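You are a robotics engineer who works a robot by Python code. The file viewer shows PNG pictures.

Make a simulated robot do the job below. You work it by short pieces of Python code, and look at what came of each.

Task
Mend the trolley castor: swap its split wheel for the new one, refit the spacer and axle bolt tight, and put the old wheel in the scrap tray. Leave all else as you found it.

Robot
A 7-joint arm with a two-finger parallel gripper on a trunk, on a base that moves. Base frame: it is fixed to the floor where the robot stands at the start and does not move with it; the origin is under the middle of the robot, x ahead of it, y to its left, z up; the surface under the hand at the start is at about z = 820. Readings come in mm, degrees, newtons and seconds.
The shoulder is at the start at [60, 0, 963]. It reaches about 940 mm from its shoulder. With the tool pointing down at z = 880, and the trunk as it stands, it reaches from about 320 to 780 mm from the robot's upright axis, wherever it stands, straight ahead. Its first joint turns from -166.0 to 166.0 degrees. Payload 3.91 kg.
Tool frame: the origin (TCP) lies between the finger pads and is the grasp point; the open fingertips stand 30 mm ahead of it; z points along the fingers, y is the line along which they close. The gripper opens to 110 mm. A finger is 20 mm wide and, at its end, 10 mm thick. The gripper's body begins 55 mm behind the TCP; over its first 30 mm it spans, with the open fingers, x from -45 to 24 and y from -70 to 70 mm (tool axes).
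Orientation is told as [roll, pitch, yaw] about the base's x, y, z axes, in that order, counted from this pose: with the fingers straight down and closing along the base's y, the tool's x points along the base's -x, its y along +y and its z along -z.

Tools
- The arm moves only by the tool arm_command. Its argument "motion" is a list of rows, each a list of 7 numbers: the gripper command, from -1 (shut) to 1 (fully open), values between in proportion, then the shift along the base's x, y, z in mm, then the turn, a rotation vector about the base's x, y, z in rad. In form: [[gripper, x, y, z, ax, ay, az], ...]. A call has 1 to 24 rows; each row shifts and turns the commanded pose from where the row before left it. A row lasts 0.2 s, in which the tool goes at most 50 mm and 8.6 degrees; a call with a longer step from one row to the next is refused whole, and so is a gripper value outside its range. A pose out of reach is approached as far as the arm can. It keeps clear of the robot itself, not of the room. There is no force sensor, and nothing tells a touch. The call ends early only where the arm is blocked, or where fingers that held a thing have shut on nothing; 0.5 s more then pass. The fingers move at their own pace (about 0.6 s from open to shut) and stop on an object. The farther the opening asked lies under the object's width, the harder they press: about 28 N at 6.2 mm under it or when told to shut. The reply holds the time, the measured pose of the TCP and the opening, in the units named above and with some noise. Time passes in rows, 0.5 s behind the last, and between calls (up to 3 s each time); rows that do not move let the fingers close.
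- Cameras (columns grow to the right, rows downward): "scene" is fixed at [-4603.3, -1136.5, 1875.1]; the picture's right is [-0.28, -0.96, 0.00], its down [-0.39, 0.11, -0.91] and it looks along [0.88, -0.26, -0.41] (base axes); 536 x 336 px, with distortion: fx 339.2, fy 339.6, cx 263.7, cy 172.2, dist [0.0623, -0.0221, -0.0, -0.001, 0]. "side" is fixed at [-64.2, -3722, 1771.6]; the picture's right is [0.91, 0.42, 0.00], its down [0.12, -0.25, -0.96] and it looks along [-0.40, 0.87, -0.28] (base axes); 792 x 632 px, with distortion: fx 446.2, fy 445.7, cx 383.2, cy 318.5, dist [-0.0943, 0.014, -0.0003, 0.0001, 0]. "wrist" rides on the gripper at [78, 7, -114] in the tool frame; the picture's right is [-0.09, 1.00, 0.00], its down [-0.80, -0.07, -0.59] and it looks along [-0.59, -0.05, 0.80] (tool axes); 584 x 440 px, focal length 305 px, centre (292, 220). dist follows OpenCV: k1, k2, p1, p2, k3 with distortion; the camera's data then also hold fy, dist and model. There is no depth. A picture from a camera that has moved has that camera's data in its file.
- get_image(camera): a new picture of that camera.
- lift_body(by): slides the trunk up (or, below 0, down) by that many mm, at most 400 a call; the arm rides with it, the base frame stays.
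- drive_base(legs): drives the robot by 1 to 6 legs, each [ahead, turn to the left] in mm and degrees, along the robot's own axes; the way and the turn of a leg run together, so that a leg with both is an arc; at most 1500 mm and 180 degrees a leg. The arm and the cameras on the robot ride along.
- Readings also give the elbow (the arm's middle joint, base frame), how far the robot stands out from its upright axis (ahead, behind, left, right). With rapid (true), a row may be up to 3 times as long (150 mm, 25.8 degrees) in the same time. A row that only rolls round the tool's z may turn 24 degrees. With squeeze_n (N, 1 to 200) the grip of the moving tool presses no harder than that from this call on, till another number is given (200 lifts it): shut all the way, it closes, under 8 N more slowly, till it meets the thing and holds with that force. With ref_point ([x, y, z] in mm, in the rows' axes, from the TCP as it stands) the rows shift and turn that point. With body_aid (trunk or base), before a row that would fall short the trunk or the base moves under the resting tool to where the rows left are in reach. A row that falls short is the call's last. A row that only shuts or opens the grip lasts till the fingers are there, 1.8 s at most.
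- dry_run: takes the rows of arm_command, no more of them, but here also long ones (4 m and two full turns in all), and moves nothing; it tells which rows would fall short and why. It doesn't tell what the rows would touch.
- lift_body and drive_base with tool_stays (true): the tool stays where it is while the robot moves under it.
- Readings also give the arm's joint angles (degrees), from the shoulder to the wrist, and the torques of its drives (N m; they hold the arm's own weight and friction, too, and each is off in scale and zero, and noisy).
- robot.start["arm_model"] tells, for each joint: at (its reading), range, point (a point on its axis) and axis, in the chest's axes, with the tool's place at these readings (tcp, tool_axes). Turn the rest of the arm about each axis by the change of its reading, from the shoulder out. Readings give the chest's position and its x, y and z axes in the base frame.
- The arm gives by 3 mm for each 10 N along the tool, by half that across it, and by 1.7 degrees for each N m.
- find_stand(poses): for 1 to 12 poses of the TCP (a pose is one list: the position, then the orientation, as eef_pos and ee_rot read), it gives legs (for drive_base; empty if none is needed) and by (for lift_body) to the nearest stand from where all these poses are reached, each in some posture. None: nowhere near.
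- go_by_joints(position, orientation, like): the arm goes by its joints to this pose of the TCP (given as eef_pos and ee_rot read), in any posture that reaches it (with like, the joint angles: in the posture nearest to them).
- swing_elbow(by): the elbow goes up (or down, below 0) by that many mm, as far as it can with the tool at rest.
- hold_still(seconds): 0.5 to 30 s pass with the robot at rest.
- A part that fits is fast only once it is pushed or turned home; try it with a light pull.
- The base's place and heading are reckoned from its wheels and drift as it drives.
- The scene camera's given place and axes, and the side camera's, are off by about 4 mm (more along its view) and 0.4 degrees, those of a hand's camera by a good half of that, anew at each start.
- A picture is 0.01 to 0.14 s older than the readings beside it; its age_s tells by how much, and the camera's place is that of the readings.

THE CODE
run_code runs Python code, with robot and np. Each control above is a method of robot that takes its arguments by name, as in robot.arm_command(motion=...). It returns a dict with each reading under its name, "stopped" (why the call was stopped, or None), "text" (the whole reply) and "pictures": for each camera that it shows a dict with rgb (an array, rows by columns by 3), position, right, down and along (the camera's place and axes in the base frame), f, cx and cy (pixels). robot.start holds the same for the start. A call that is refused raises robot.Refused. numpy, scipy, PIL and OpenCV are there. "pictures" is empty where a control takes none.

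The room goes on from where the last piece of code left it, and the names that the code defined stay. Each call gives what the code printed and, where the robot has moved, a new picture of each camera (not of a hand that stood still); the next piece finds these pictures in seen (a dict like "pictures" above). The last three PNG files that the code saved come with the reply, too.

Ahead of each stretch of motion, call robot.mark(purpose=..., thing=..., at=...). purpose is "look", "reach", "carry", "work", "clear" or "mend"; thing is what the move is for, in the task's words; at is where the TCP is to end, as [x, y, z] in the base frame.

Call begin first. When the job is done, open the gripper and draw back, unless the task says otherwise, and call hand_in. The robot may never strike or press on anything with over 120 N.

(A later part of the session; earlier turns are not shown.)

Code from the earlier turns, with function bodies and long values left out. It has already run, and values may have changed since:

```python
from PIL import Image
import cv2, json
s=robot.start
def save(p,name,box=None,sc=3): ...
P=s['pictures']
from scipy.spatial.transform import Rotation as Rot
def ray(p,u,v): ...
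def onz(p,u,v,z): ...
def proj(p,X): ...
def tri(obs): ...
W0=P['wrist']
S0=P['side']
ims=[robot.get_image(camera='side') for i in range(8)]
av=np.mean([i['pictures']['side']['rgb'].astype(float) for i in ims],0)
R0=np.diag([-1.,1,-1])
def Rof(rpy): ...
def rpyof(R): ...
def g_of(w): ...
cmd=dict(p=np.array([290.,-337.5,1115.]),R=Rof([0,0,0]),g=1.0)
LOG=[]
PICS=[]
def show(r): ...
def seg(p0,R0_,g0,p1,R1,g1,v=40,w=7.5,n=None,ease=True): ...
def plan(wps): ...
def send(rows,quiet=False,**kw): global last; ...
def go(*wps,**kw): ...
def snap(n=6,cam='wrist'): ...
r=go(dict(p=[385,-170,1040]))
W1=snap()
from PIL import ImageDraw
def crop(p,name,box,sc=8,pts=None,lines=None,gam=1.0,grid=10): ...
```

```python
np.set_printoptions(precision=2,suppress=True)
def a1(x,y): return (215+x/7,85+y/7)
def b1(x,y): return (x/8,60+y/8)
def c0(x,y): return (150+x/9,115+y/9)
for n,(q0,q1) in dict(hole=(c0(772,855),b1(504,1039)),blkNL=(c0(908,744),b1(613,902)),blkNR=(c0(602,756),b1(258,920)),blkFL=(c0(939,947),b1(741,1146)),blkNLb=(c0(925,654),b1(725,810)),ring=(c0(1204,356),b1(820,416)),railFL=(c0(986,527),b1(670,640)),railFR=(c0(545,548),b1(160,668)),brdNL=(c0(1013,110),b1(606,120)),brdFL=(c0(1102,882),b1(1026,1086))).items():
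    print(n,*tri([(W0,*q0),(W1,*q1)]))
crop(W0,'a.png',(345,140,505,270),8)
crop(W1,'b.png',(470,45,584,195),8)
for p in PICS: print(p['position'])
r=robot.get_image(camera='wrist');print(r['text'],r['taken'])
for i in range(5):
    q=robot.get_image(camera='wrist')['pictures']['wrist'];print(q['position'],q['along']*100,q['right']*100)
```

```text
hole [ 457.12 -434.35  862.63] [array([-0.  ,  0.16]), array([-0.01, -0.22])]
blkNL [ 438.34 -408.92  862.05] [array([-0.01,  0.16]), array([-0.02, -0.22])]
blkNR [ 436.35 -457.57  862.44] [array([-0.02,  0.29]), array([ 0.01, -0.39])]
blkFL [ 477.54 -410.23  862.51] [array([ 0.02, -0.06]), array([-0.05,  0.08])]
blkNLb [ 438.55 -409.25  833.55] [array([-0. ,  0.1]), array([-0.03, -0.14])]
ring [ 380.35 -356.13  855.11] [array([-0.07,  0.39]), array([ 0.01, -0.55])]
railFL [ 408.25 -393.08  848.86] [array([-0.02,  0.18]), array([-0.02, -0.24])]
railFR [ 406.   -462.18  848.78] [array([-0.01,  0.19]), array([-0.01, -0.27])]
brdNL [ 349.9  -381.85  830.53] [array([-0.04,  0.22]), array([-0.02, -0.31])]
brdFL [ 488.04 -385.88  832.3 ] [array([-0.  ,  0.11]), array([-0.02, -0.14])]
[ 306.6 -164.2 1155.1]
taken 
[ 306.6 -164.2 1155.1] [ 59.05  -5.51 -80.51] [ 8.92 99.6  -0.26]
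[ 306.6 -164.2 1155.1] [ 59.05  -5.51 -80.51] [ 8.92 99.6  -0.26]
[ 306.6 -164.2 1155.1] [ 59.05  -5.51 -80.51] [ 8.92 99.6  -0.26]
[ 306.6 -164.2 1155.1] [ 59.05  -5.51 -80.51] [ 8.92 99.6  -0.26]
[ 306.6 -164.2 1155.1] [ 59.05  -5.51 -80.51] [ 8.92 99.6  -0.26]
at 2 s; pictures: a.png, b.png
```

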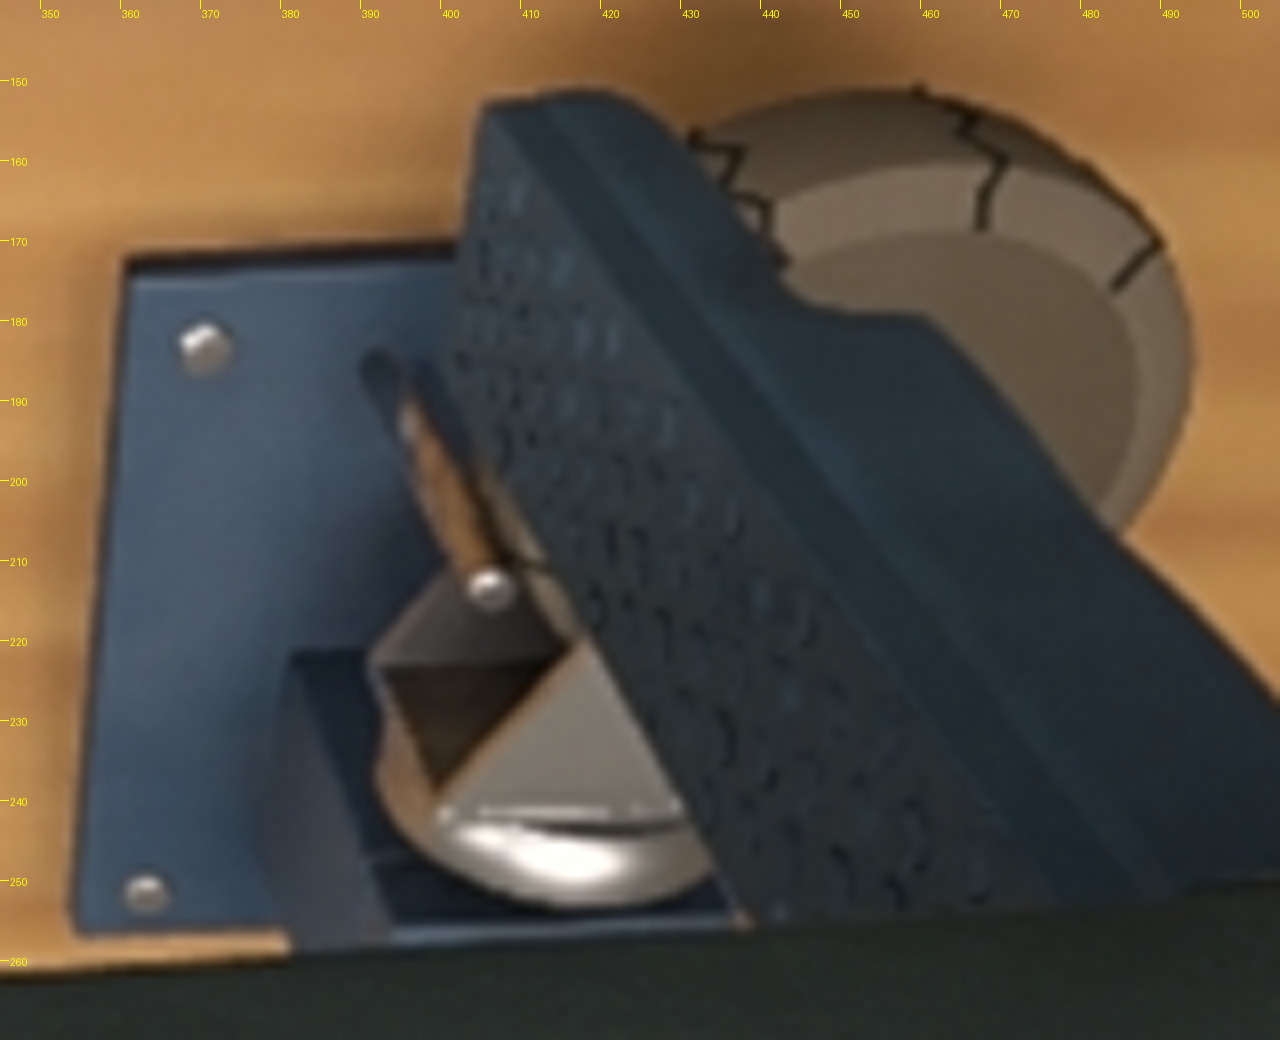

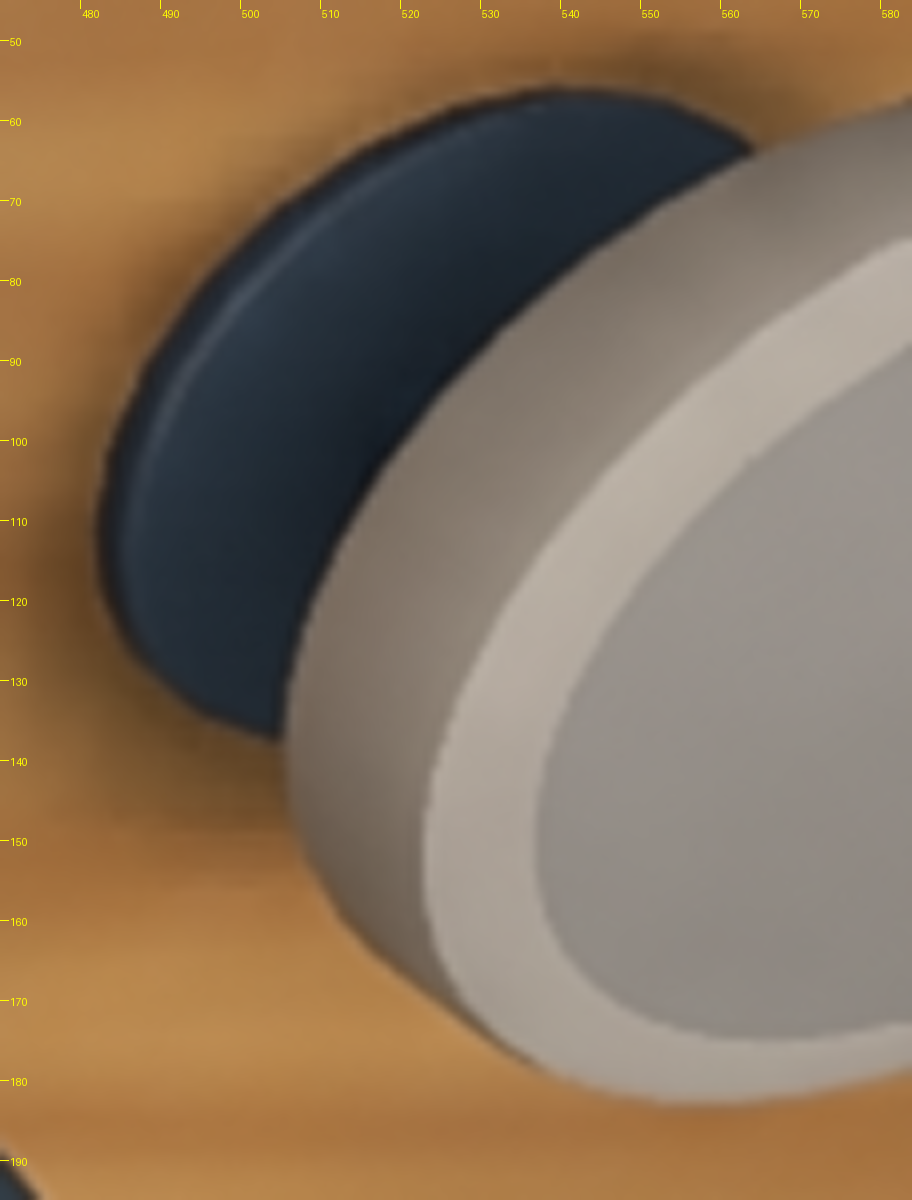

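```python
def a0(x,y): return (345+x/8,140+y/8)
for n,(q0,q1) in dict(screwN=(a0(206,353),a1(174,496)),screwF=(a0(147,897),a1(284,1132)),pin=(a0(490,591),a1(339,745)),forkR=(a0(440,820),a1(307,1024)),forkLow=(a0(369,665),a1(331,851)),crack=(a0(981,230),a1(760,250)),crack2=(a0(1114,289),a1(951,337)),plateN=(a0(125,277),a1(73,408)),plateF=(a0(76,936),a1(226,1179)),post=(a0(391,932),a1(329,1158))).items():
    print(n,*tri([(W0,*q0),(W1,*q1)]))
hexp=[a1(*q) for q in [(713,603),(766,627),(765,683),(714,711),(660,688),(658,633)]]
for z in [925,930,935,940]:
    H=np.array([onz(W1,*q,z) for q in hexp]);c=H.mean(0);print(z,c,np.linalg.norm(H-c,axis=1),np.degrees(np.arctan2(*(H-c)[:,1::-1].T)))
for z in [915,920,925,930]:
    H=np.array([onz(W1,*a1(*q),z) for q in [(597,622),(820,622),(710,522),(710,724)]]);print(z,H.mean(0),np.ptp(H,axis=0))
for z in [905,910,915]:
    H=np.array([onz(W1,*a1(*q),z) for q in [(378,565),(1030,540),(705,254),(302,540),(1103,500),(339,745),(1067,708)]]);print(z,H)
```

```text
screwN [ 443.83 -235.4   840.43] [array([-0.06,  0.25]), array([ 0.01, -0.33])]
screwF [ 577.33 -239.31  841.03] [array([-0.  ,  0.24]), array([-0.02, -0.28])]
pin [ 450.05 -204.35  910.77] [array([-0.06,  0.36]), array([ 0.03, -0.48])]
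forkR [ 484.13 -212.5   926.63] [array([-0.02,  0.4 ]), array([ 0.01, -0.53])]
forkLow [ 484.78 -212.82  883.5 ] [array([-0.03,  0.27]), array([ 0.01, -0.35])]
crack [ 386.32 -147.35  919.18] [array([-0.11,  0.23]), array([ 0.06, -0.33])]
crack2 [ 397.99 -125.93  918.88] [array([-0.22,  0.44]), array([ 0.19, -0.65])]
plateN [ 430.18 -249.68  834.65] [array([-0.08,  0.31]), array([ 0.03, -0.41])]
plateF [ 590.79 -253.52  838.12] [array([-0.  ,  0.42]), array([-0.01, -0.51])]
post [ 515.91 -214.86  918.91] [array([-0.  ,  0.19]), array([-0.02, -0.23])]
925 [ 433.95 -155.    925.  ] [7.45 7.53 7.45 7.44 7.54 7.58] [ 177.31  119.05   57.17   -1.06  -61.41 -121.8 ]
930 [ 431.18 -155.2   930.  ] [7.28 7.37 7.29 7.28 7.38 7.41] [ 177.31  119.05   57.17   -1.06  -61.41 -121.8 ]
935 [ 428.41 -155.4   935.  ] [7.12 7.21 7.13 7.12 7.21 7.25] [ 177.31  119.05   57.17   -1.06  -61.41 -121.8 ]
940 [ 425.65 -155.6   940.  ] [6.96 7.04 6.96 6.96 7.05 7.08] [ 177.31  119.05   57.17   -1.06  -61.41 -121.8 ]
915 [ 434.63 -154.82  915.  ] [28.43 27.92  0.  ]
920 [ 431.96 -155.02  920.  ] [27.84 27.34  0.  ]
925 [ 429.29 -155.21  925.  ] [27.25 26.76  0.  ]
930 [ 426.63 -155.41  930.  ] [26.65 26.18  0.  ]
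905 [[ 427.71 -196.54  905.  ]
 [ 431.55 -113.15  905.  ]
 [ 391.27 -152.88  905.  ]
 [ 423.37 -205.75  905.  ]
 [ 426.82 -104.24  905.  ]
 [ 453.95 -205.44  905.  ]
 [ 456.8  -107.05  905.  ]]
910 [[ 425.29 -195.9   910.  ]
 [ 429.05 -114.17  910.  ]
 [ 389.58 -153.11  910.  ]
 [ 421.04 -204.92  910.  ]
 [ 424.41 -105.44  910.  ]
 [ 451.01 -204.62  910.  ]
 [ 453.8  -108.19  910.  ]]
915 [[ 422.86 -195.25  915.  ]
 [ 426.55 -115.19  915.  ]
 [ 387.89 -153.34  915.  ]
 [ 418.7  -204.09  915.  ]
 [ 422.01 -106.64  915.  ]
 [ 448.06 -203.79  915.  ]
 [ 450.8  -109.33  915.  ]]
at 2 s; pictures: none, as the robot has not moved
```

```python
for q in [(1204,356),(1100,356),(900,359),(700,366),(500,375),(350,383)]: print(onz(W0,*c0(*q),853))
rows=plan([dict(p=[379,-418,925],R=[0,0,-91.5],w=40,n=14)])
print(robot.dry_run(motion=[[float(x) for x in r] for r in rows])['text'])
robot.mark(purpose='reach',thing='spanner',at=[379,-418,874])
r=go(dict(p=[382,-300,1005],R=[0,0,-48],w=75,n=7))
W2=snap(4);save(W2,'a.png',None,2.5);print(W2['position'])
r=go(dict(p=[379,-412,925],R=[0,0,-91.5],w=40,n=7))
W3=snap(4);save(W3,'b.png',None,2.5);print(W3['position'])
```

```text
[ 380.78 -356.11  853.  ]
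[ 379.45 -371.37  853.  ]
[ 377.37 -400.79  853.  ]
[ 375.91 -430.4   853.  ]
[ 374.76 -460.19  853.  ]
[ 374.09 -482.68  853.  ]
every row is in reach
t 3.6 pos [381.3, -302.0, 1005.0] rot [0.1, 0.1, -48.0] w 75.0 stop None
  q [-79.7, -25.9, -106.3, 104.7, -26.3, 69.7, 29.5] tau [0.2, 7.03, 3.14, -8.39, -0.07, 0.01, -0.08]  cmd [ 382. -300. 1005.] [  0.   0. -48.]
[ 334.7 -239.5 1120.1]
t 5.4 pos [378.7, -412.9, 925.4] rot [-0.1, 0.3, -91.4] w 39.7 stop None
  q [-91.4, -36.8, -127.5, 95.0, -31.7, 64.5, 63.9] tau [-0.65, 11.34, 3.57, -7.74, -0.05, 0.0, -0.01]  cmd [ 379. -412.  925.] [  0.    0.  -91.5]
[ 388.1 -336.8 1040.8]
at 5 s; pictures: scene, wrist, side, a.png, b.png
```

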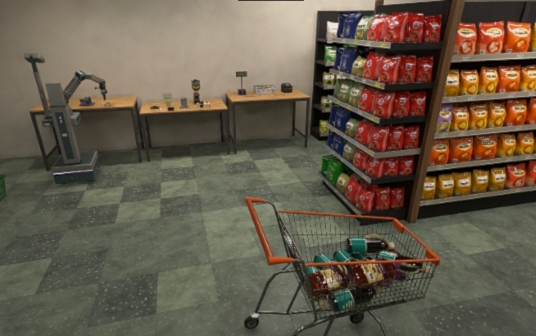

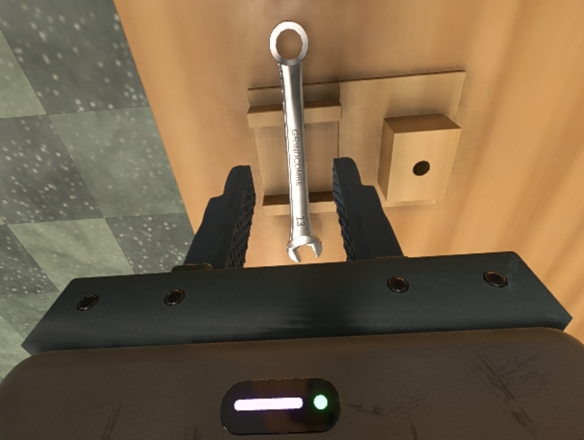

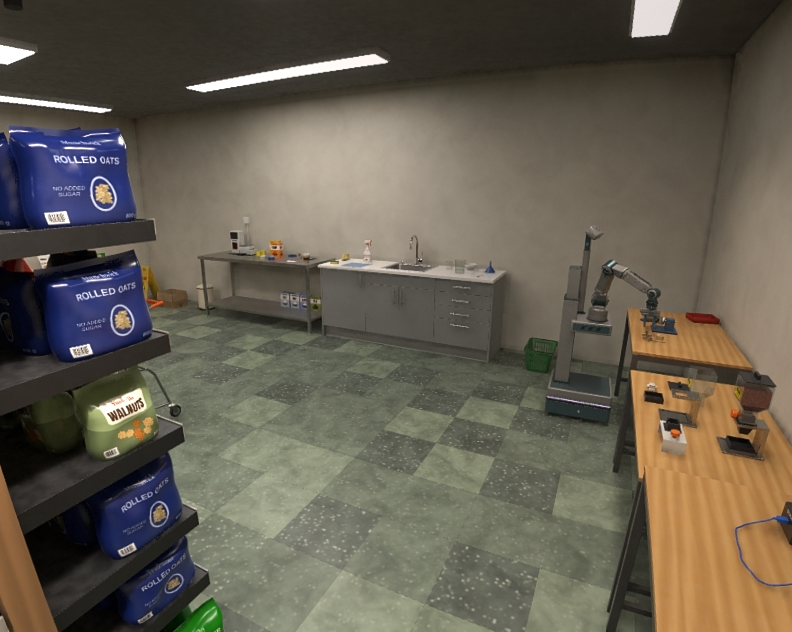

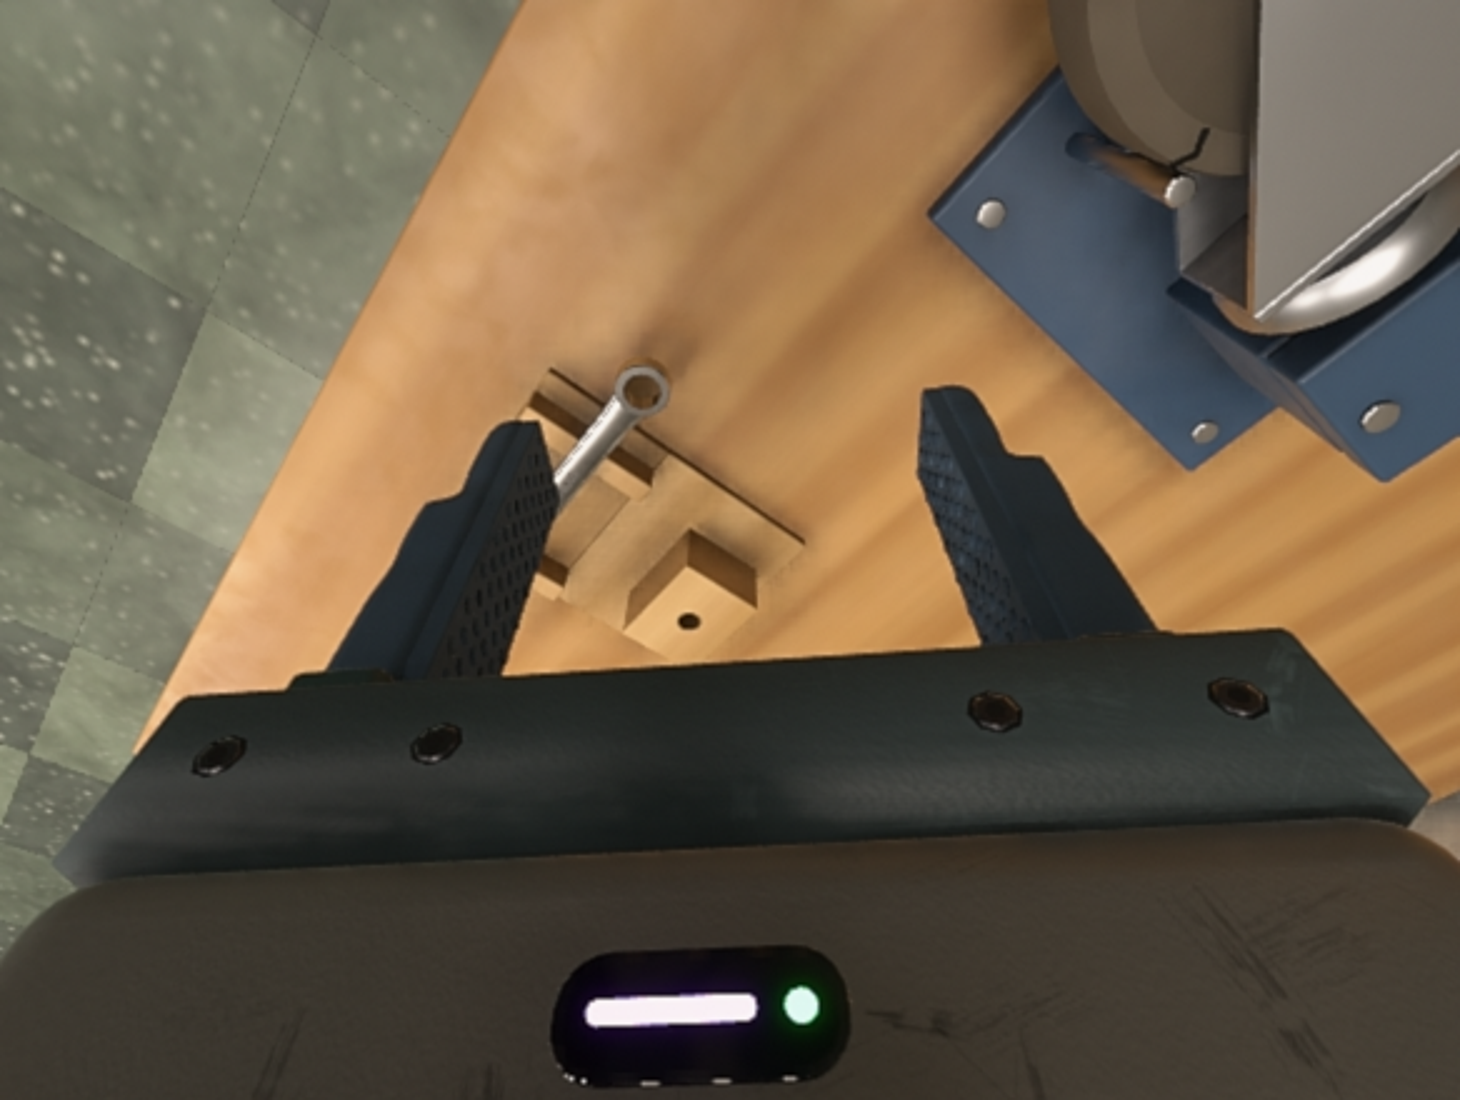

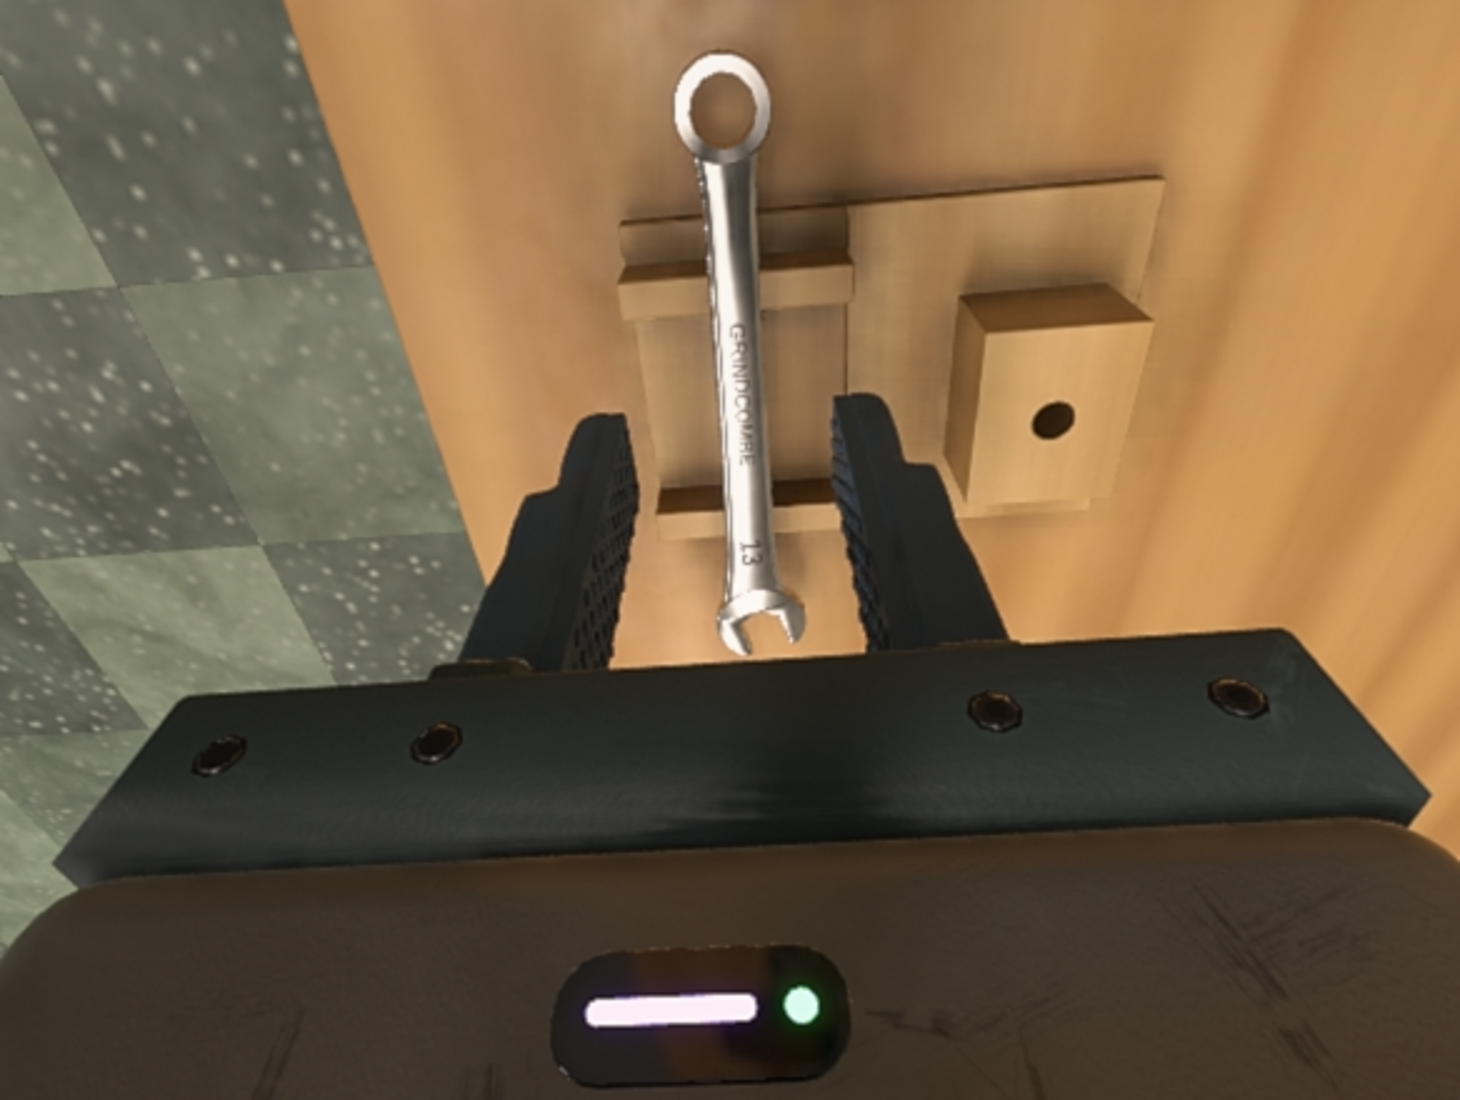

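```python
crop(W3,'a.png',(255,10,325,80),14)
crop(W3,'b.png',(235,60,475,275),6)
crop(W2,'c.png',(195,135,335,275),9)
```

```text
at 5 s; pictures: a.png, b.png, c.png
```

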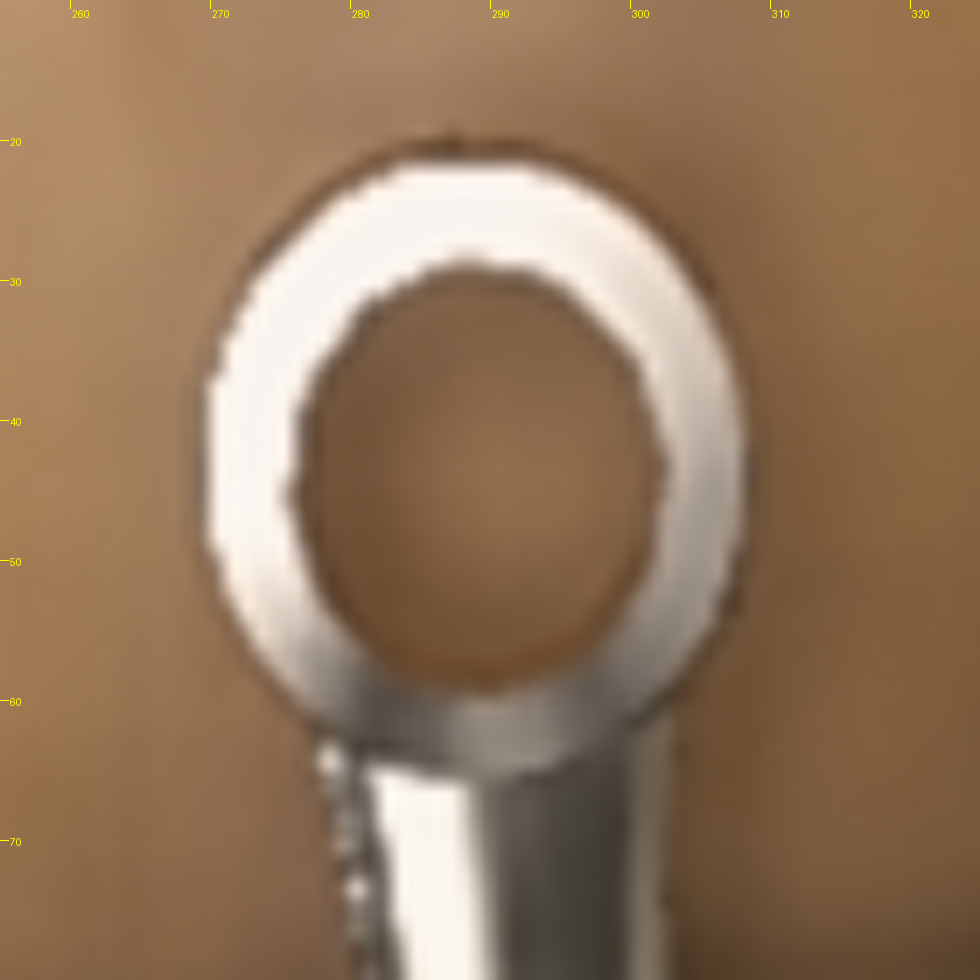

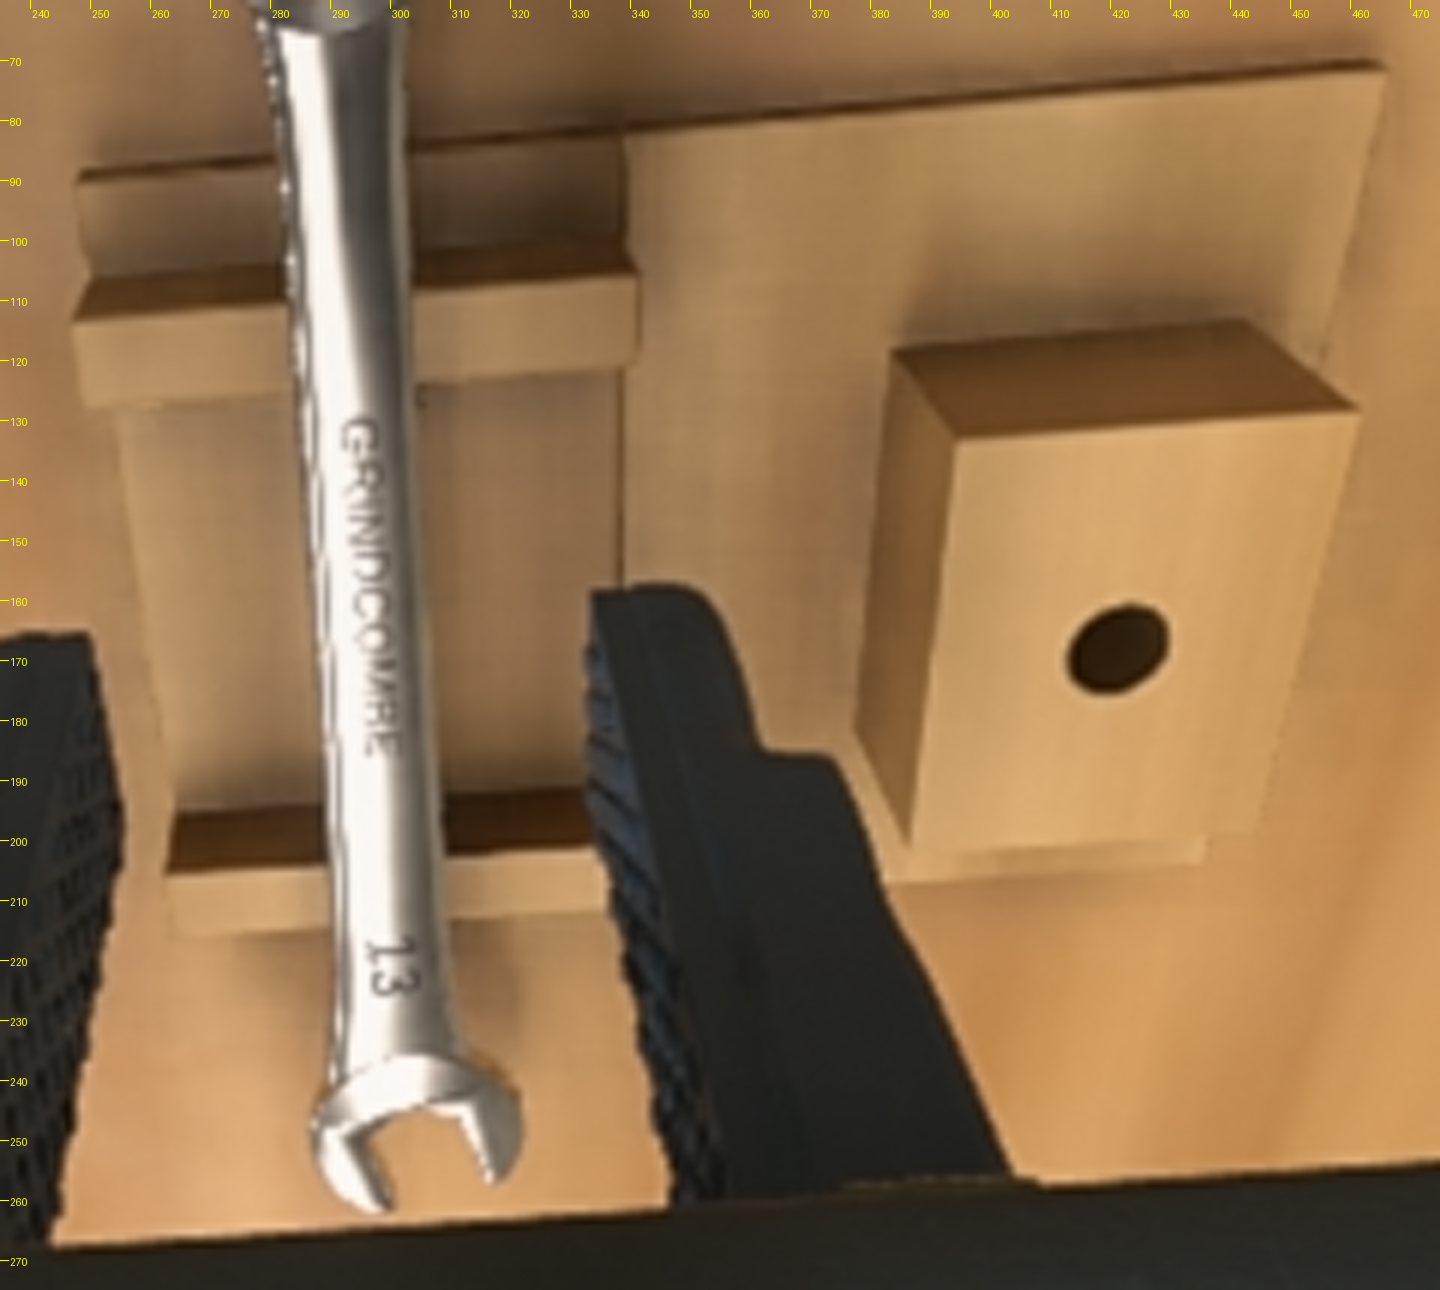

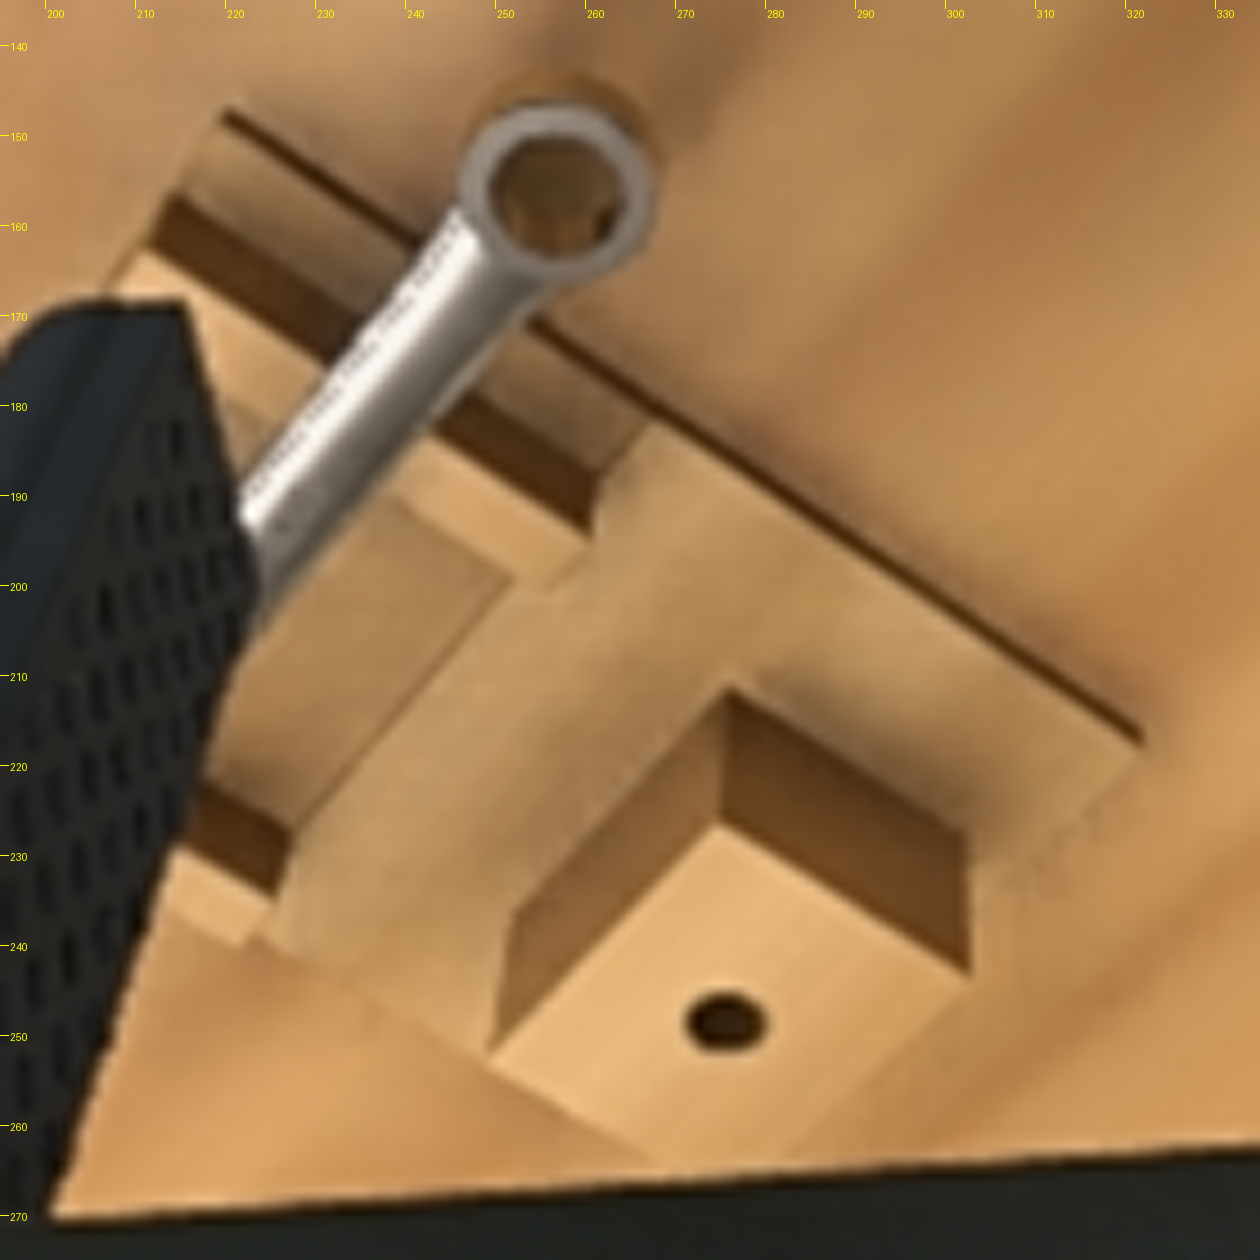

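```python
crop(W2,'a.png',(360,10,584,200),6)
crop(W3,'b.png',(275,220,335,270),16)
crop(W3,'c.png',(205,145,385,235),8,gam=0.6)
```

```text
at 5 s; pictures: a.png, b.png, c.png
```

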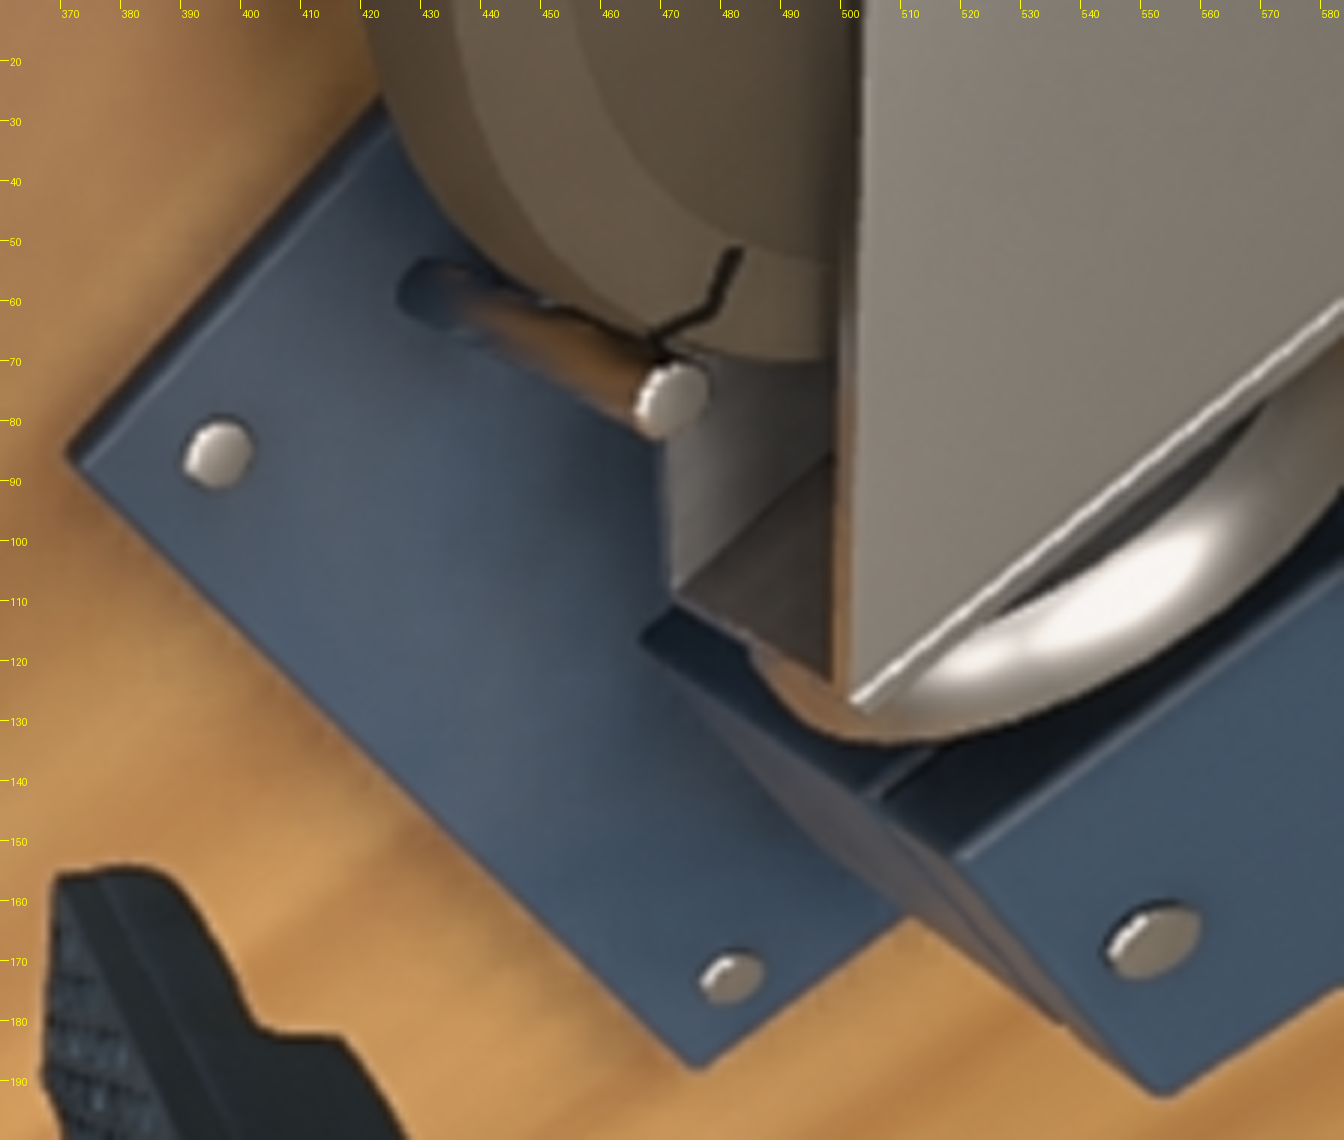

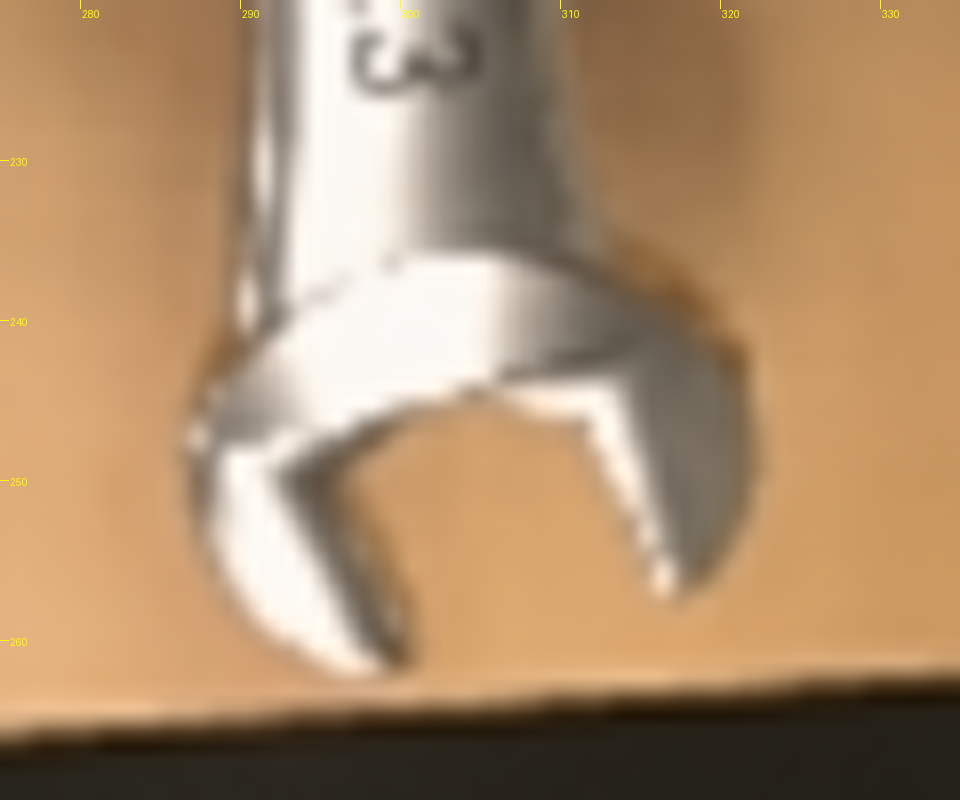

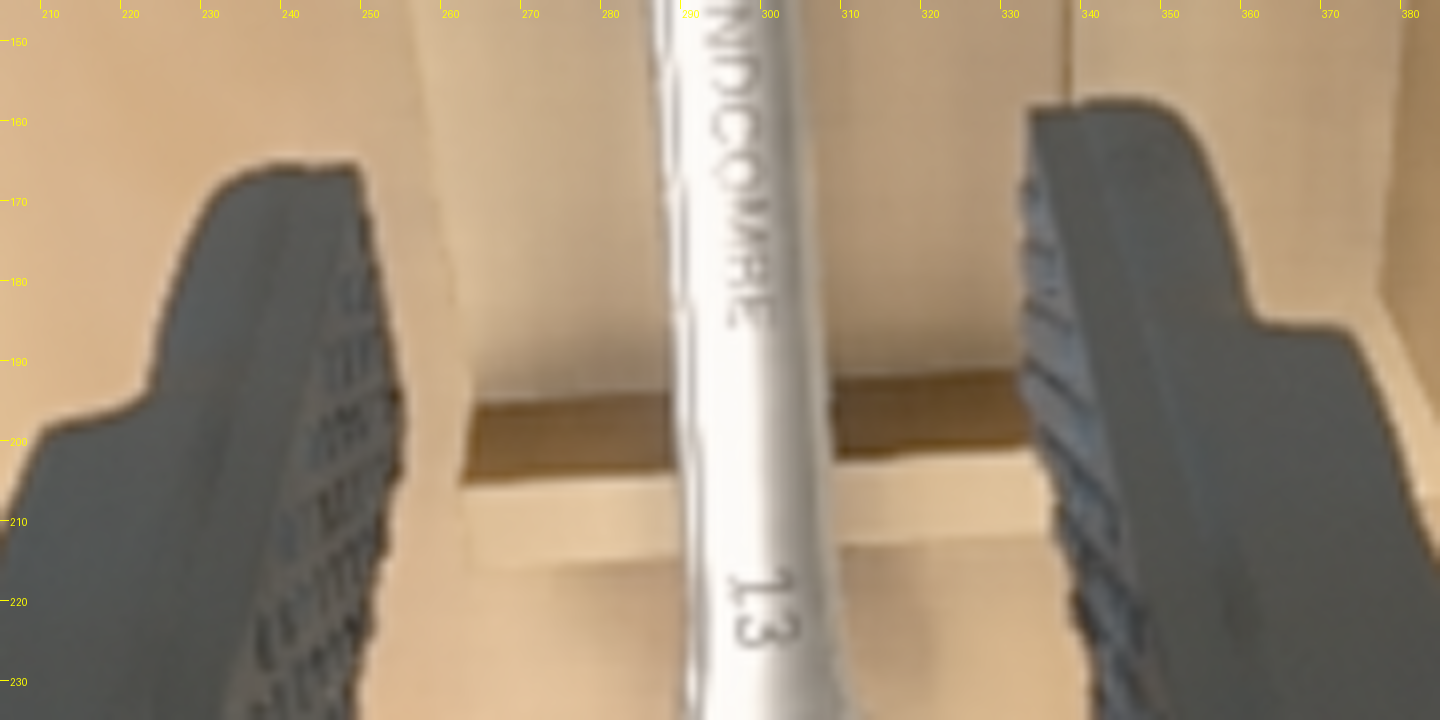

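```python
from scipy.optimize import least_squares
def Rc(p):
    M=np.stack([p['right'],p['down'],p['along']],1);U,_,Vt=np.linalg.svd(M);return U@Vt
Rt=Rof(s['ee_rot']);Mn=Rt.T@Rc(W0);tn=Rt.T@(W0['position']-s['eef_pos'])
print(Mn*100,tn)
def toolpose(p):
    R=Rc(p)@Mn.T;return p['position']-R@tn,R
for p in [W0,W1,W2,W3]: t,R=toolpose(p);print(t,rpyof(R))
def a3(x,y): return (255+x/14,10+y/14)
def b3(x,y): return (235+x/6,60+y/6)
def c2(x,y): return (195+x/9,135+y/9)
def a2(x,y): return (360+x/6,10+y/6)
def c3(x,y): return (205+x/8,145+y/8)
V={0:W0,1:W1,2:W2,3:W3}
OBS=dict(
hole={0:c0(772,855),1:b1(504,1039),2:c2(726,1022),3:b3(1118,649)},
blkNL={0:c0(908,744),1:b1(613,902),2:c2(718,822),3:b3(957,440)},
blkNR={0:c0(602,756),1:b1(258,920),2:c2(487,1062),3:b3(909,852)},
blkFL={0:c0(939,947),1:b1(741,1146),2:c2(973,977),3:b3(1361,409)},
blkNLb={0:c0(925,654),1:b1(725,810),2:c2(728,686),3:b3(891,349)},
ring={0:c0(1204,356),1:b1(820,416),2:c2(557,196),3:a3(479,476)},
railFL={0:c0(986,527),1:b1(670,640),2:c2(591,540),3:b3(637,274)},
railFR={0:c0(545,548),1:b1(160,668),2:c2(274,902)},
brdNL={0:c0(1013,110),1:b1(606,120),2:c2(220,122),3:b3(77,182)},
brdFL={0:c0(1102,882),1:b1(1026,1086),2:c2(1145,750),3:b3(1386,70)},
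screwN={0:a0(206,353),1:a1(174,496),2:a2(221,455)},
screwF={0:a0(147,897),1:a1(284,1132),2:a2(735,979)},
pin={0:a0(490,591),1:a1(339,745),2:a2(675,400)},
forkR={0:a0(440,820),1:a1(307,1024),2:a2(853,704)},
forkLow={0:a0(369,665),1:a1(331,851),2:a2(674,593)},
crack={0:a0(981,230),1:a1(760,250)},crack2={0:a0(1114,289),1:a1(951,337)},
crack3={1:a1(406,693),2:a2(737,248)},
plateN={0:a0(125,277),1:a1(73,408),2:a2(78,470)},
plateF={0:a0(76,936),1:a1(226,1179),2:a2(696,1072)},
post={0:a0(391,932),1:a1(329,1158),2:a2(957,858)})
# fingertip corners: (width, side, xsign, uv)
FT=[(109.8,-1,1,c0(290,507)),(109.8,-1,-1,c0(383,783)),(109.8,1,1,a0(482,101)),(75,-1,1,c2(186,299)),(75,-1,-1,c2(262,583)),(75,1,1,a2(54,875)),(75,1,-1,a2(42,1078)),(39.8,-1,1,c3(359,164)),(39.8,1,1,c3(1029,106))]
def mount(x): return Mn@Rot.from_rotvec(np.radians(x[3:6])).as_matrix(),tn+x[:3]
def camof(p,x,dp=np.zeros(6)):
    t,R=toolpose(p);t=t+dp[:3];R=Rot.from_rotvec(np.radians(dp[3:])).as_matrix()@R
    M,tt=mount(x);C=R@M
    q=dict(p);q.update(position=t+R@tt,right=C[:,0],down=C[:,1],along=C[:,2],f=p['f']+x[6],t=t,R=R);return q
def toolcam(x):
    M,tt=mount(x);return dict(position=tt,right=M[:,0],down=M[:,1],along=M[:,2],f=304.8+x[6],cx=292.,cy=220.)
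def BA(useft=1.0,fs=0.01,verbose=True):
    global HX,LM,C,TC
    names=list(OBS);vs=list(V)
    X0=np.array([tri([(V[k],*uv) for k,uv in OBS[n].items()])[0] for n in names])
    nv=len(vs)
    def res(z):
        x=z[:7];dp=z[7:7+6*nv].reshape(-1,6);X=z[7+6*nv:].reshape(-1,3)
        cs={k:camof(V[k],x,dp[i]) for i,k in enumerate(vs)}
        r=[x[:3]/2.0,x[3:6]/0.25,[x[6]/fs],(dp[:,:3]/0.25).ravel(),(dp[:,3:]/0.06).ravel()]
        for n,Xn in zip(names,X):
            for k,uv in OBS[n].items(): r.append((proj(cs[k],Xn)-uv)/0.3)
        tc=toolcam(x)
        for w,sd,xs,uv in FT: r.append((proj(tc,[10*xs,sd*w/2,30])-uv)*useft)
        return np.concatenate(r)
    o=least_squares(res,np.r_[np.zeros(7+6*nv),X0.ravel()],loss='soft_l1',f_scale=2)
    z=o.x;HX=z[:7];dp=z[7:7+6*nv].reshape(-1,6);LM=dict(zip(names,z[7+6*nv:].reshape(-1,3)))
    C={k:camof(V[k],HX,dp[i]) for i,k in enumerate(vs)};TC=toolcam(HX)
    sd=np.sqrt(np.diag(np.linalg.inv(o.jac.T@o.jac)))
    print('cost',o.cost,'HX',HX,'sd',sd[:7])
    if verbose:
        print(dp)
        for n in names: print(n,LM[n],max(np.abs(proj(C[k],LM[n])-uv).max() for k,uv in OBS[n].items()).round(2))
    print('ft',[proj(TC,[10*xs,sd*w/2,30])-uv for w,sd,xs,uv in FT])
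BA(0.001);BA(0.001,3,False);BA(1.0)
```

```text
[[ -8.72 -80.24 -59.04]
 [ 99.62  -6.83  -5.43]
 [  0.33 -59.28  80.53]] [  77.7     7.7  -114.42]
[ 290.1 -337.4 1115.1] [ 0.1 -0.1 -0. ]
[ 384.33 -171.99 1040.7 ] [ 0.03 -0.02 -0.12]
[ 381.42 -301.85 1005.56] [  0.3    0.06 -47.93]
[ 378.58 -414.15  926.28] [  0.04   0.07 -91.41]
cost 20.194462466263396 HX [-1.62 -1.39  0.02 -0.01 -0.1   0.09 -0.  ] sd [0.72 0.7  2.   0.11 0.12 0.13 0.01]
[[-0.03 -0.03  0.08 -0.   -0.01 -0.01]
 [-0.15  0.09 -0.15 -0.01  0.03  0.05]
 [ 0.36 -0.3   0.14 -0.01 -0.05 -0.07]
 [-0.13  0.21 -0.07  0.02  0.01  0.01]]
hole [ 458.57 -436.41  862.32] 0.15
blkNL [ 439.71 -411.17  861.8 ] 0.16
blkNR [ 438.11 -460.21  861.97] 0.28
blkFL [ 479.08 -412.45  861.91] 0.36
blkNLb [ 439.84 -411.28  833.38] 0.15
ring [ 382.06 -358.31  854.72] 0.29
railFL [ 409.72 -395.25  848.42] 0.13
railFR [ 407.24 -464.27  848.64] 0.1
brdNL [ 351.43 -384.1   830.07] 0.27
brdFL [ 489.75 -388.29  831.56] 0.15
screwN [ 445.43 -237.33  840.13] 0.13
screwF [ 579.83 -241.53  840.06] 0.04
pin [ 451.79 -206.04  910.71] 0.3
forkR [ 486.09 -214.67  925.45] 0.67
forkLow [ 486.93 -214.68  883.01] 0.18
crack [ 388.18 -149.08  918.82] 0.16
crack2 [ 399.94 -127.7   918.63] 0.14
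crack3 [ 440.73 -195.43  917.73] 0.16
plateN [ 432.12 -251.44  834.26] 0.32
plateF [ 593.66 -256.19  836.84] 0.27
post [ 518.08 -216.74  918.39] 0.18
ft [array([ 5.12, -5.78]), array([ 5.23, -4.  ]), array([-3.64, -4.59]), array([ 4.51, -5.36]), array([ 4.29, -4.09]), array([-2.49, -4.93]), array([-2.51, -4.25]), array([ 3.94, -5.38]), array([-2.17, -4.48])]
cost 20.128445921562694 HX [-1.76 -1.44  0.02 -0.01 -0.1   0.1  -0.32] sd [0.82 0.7  2.   0.11 0.12 0.13 0.89]
ft [array([ 5.21, -5.97]), array([ 5.33, -4.19]), array([-3.65, -4.82]), array([ 4.59, -5.55]), array([ 4.37, -4.28]), array([-2.49, -5.15]), array([-2.51, -4.47]), array([ 4.  , -5.58]), array([-2.15, -4.69])]
cost 33.255808479595665 HX [-2.49 -0.6   6.77  0.05 -0.24  0.06 -0.  ] sd [0.43 0.34 0.54 0.09 0.1  0.1  0.01]
[[-0.07 -0.12  0.09 -0.02 -0.01 -0.02]
 [-0.12  0.03 -0.2  -0.    0.05  0.04]
 [ 0.26 -0.26  0.18 -0.03 -0.06 -0.06]
 [-0.05  0.4  -0.08  0.03  0.01  0.02]]
hole [ 458.96 -436.93  855.28] 0.15
blkNL [ 440.17 -411.74  854.64] 0.17
blkNR [ 438.43 -460.66  855.07] 0.28
blkFL [ 479.59 -413.06  854.67] 0.36
blkNLb [ 440.22 -411.81  826.26] 0.16
ring [ 382.5  -358.78  847.47] 0.25
railFL [ 410.15 -395.78  841.25] 0.13
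railFR [ 407.51 -464.75  841.78] 0.06
brdNL [ 351.73 -384.54  823.01] 0.29
brdFL [ 490.26 -388.88  824.24] 0.15
screwN [ 446.27 -237.65  832.19] 0.14
screwF [ 581.08 -242.01  831.86] 0.07
pin [ 452.95 -206.16  902.7 ] 0.25
forkR [ 487.4  -214.84  917.48] 0.68
forkLow [ 488.1  -214.91  874.94] 0.18
crack [ 389.23 -148.84  910.64] 0.23
crack2 [ 401.13 -127.34  910.25] 0.08
crack3 [ 441.91 -195.47  909.69] 0.13
plateN [ 432.86 -251.8   826.42] 0.29
plateF [ 594.91 -256.73  828.67] 0.3
post [ 519.44 -216.97  910.39] 0.14
ft [array([ 0.18, -0.87]), array([1.03, 1.71]), array([-0.23, -0.18]), array([ 0.76, -0.51]), array([1.12, 1.59]), array([-0.55, -0.43]), array([-0.74,  1.22]), array([ 1.43, -0.61]), array([-1.66,  0.11])]
at 5 s; pictures: none, as the robot has not moved
```

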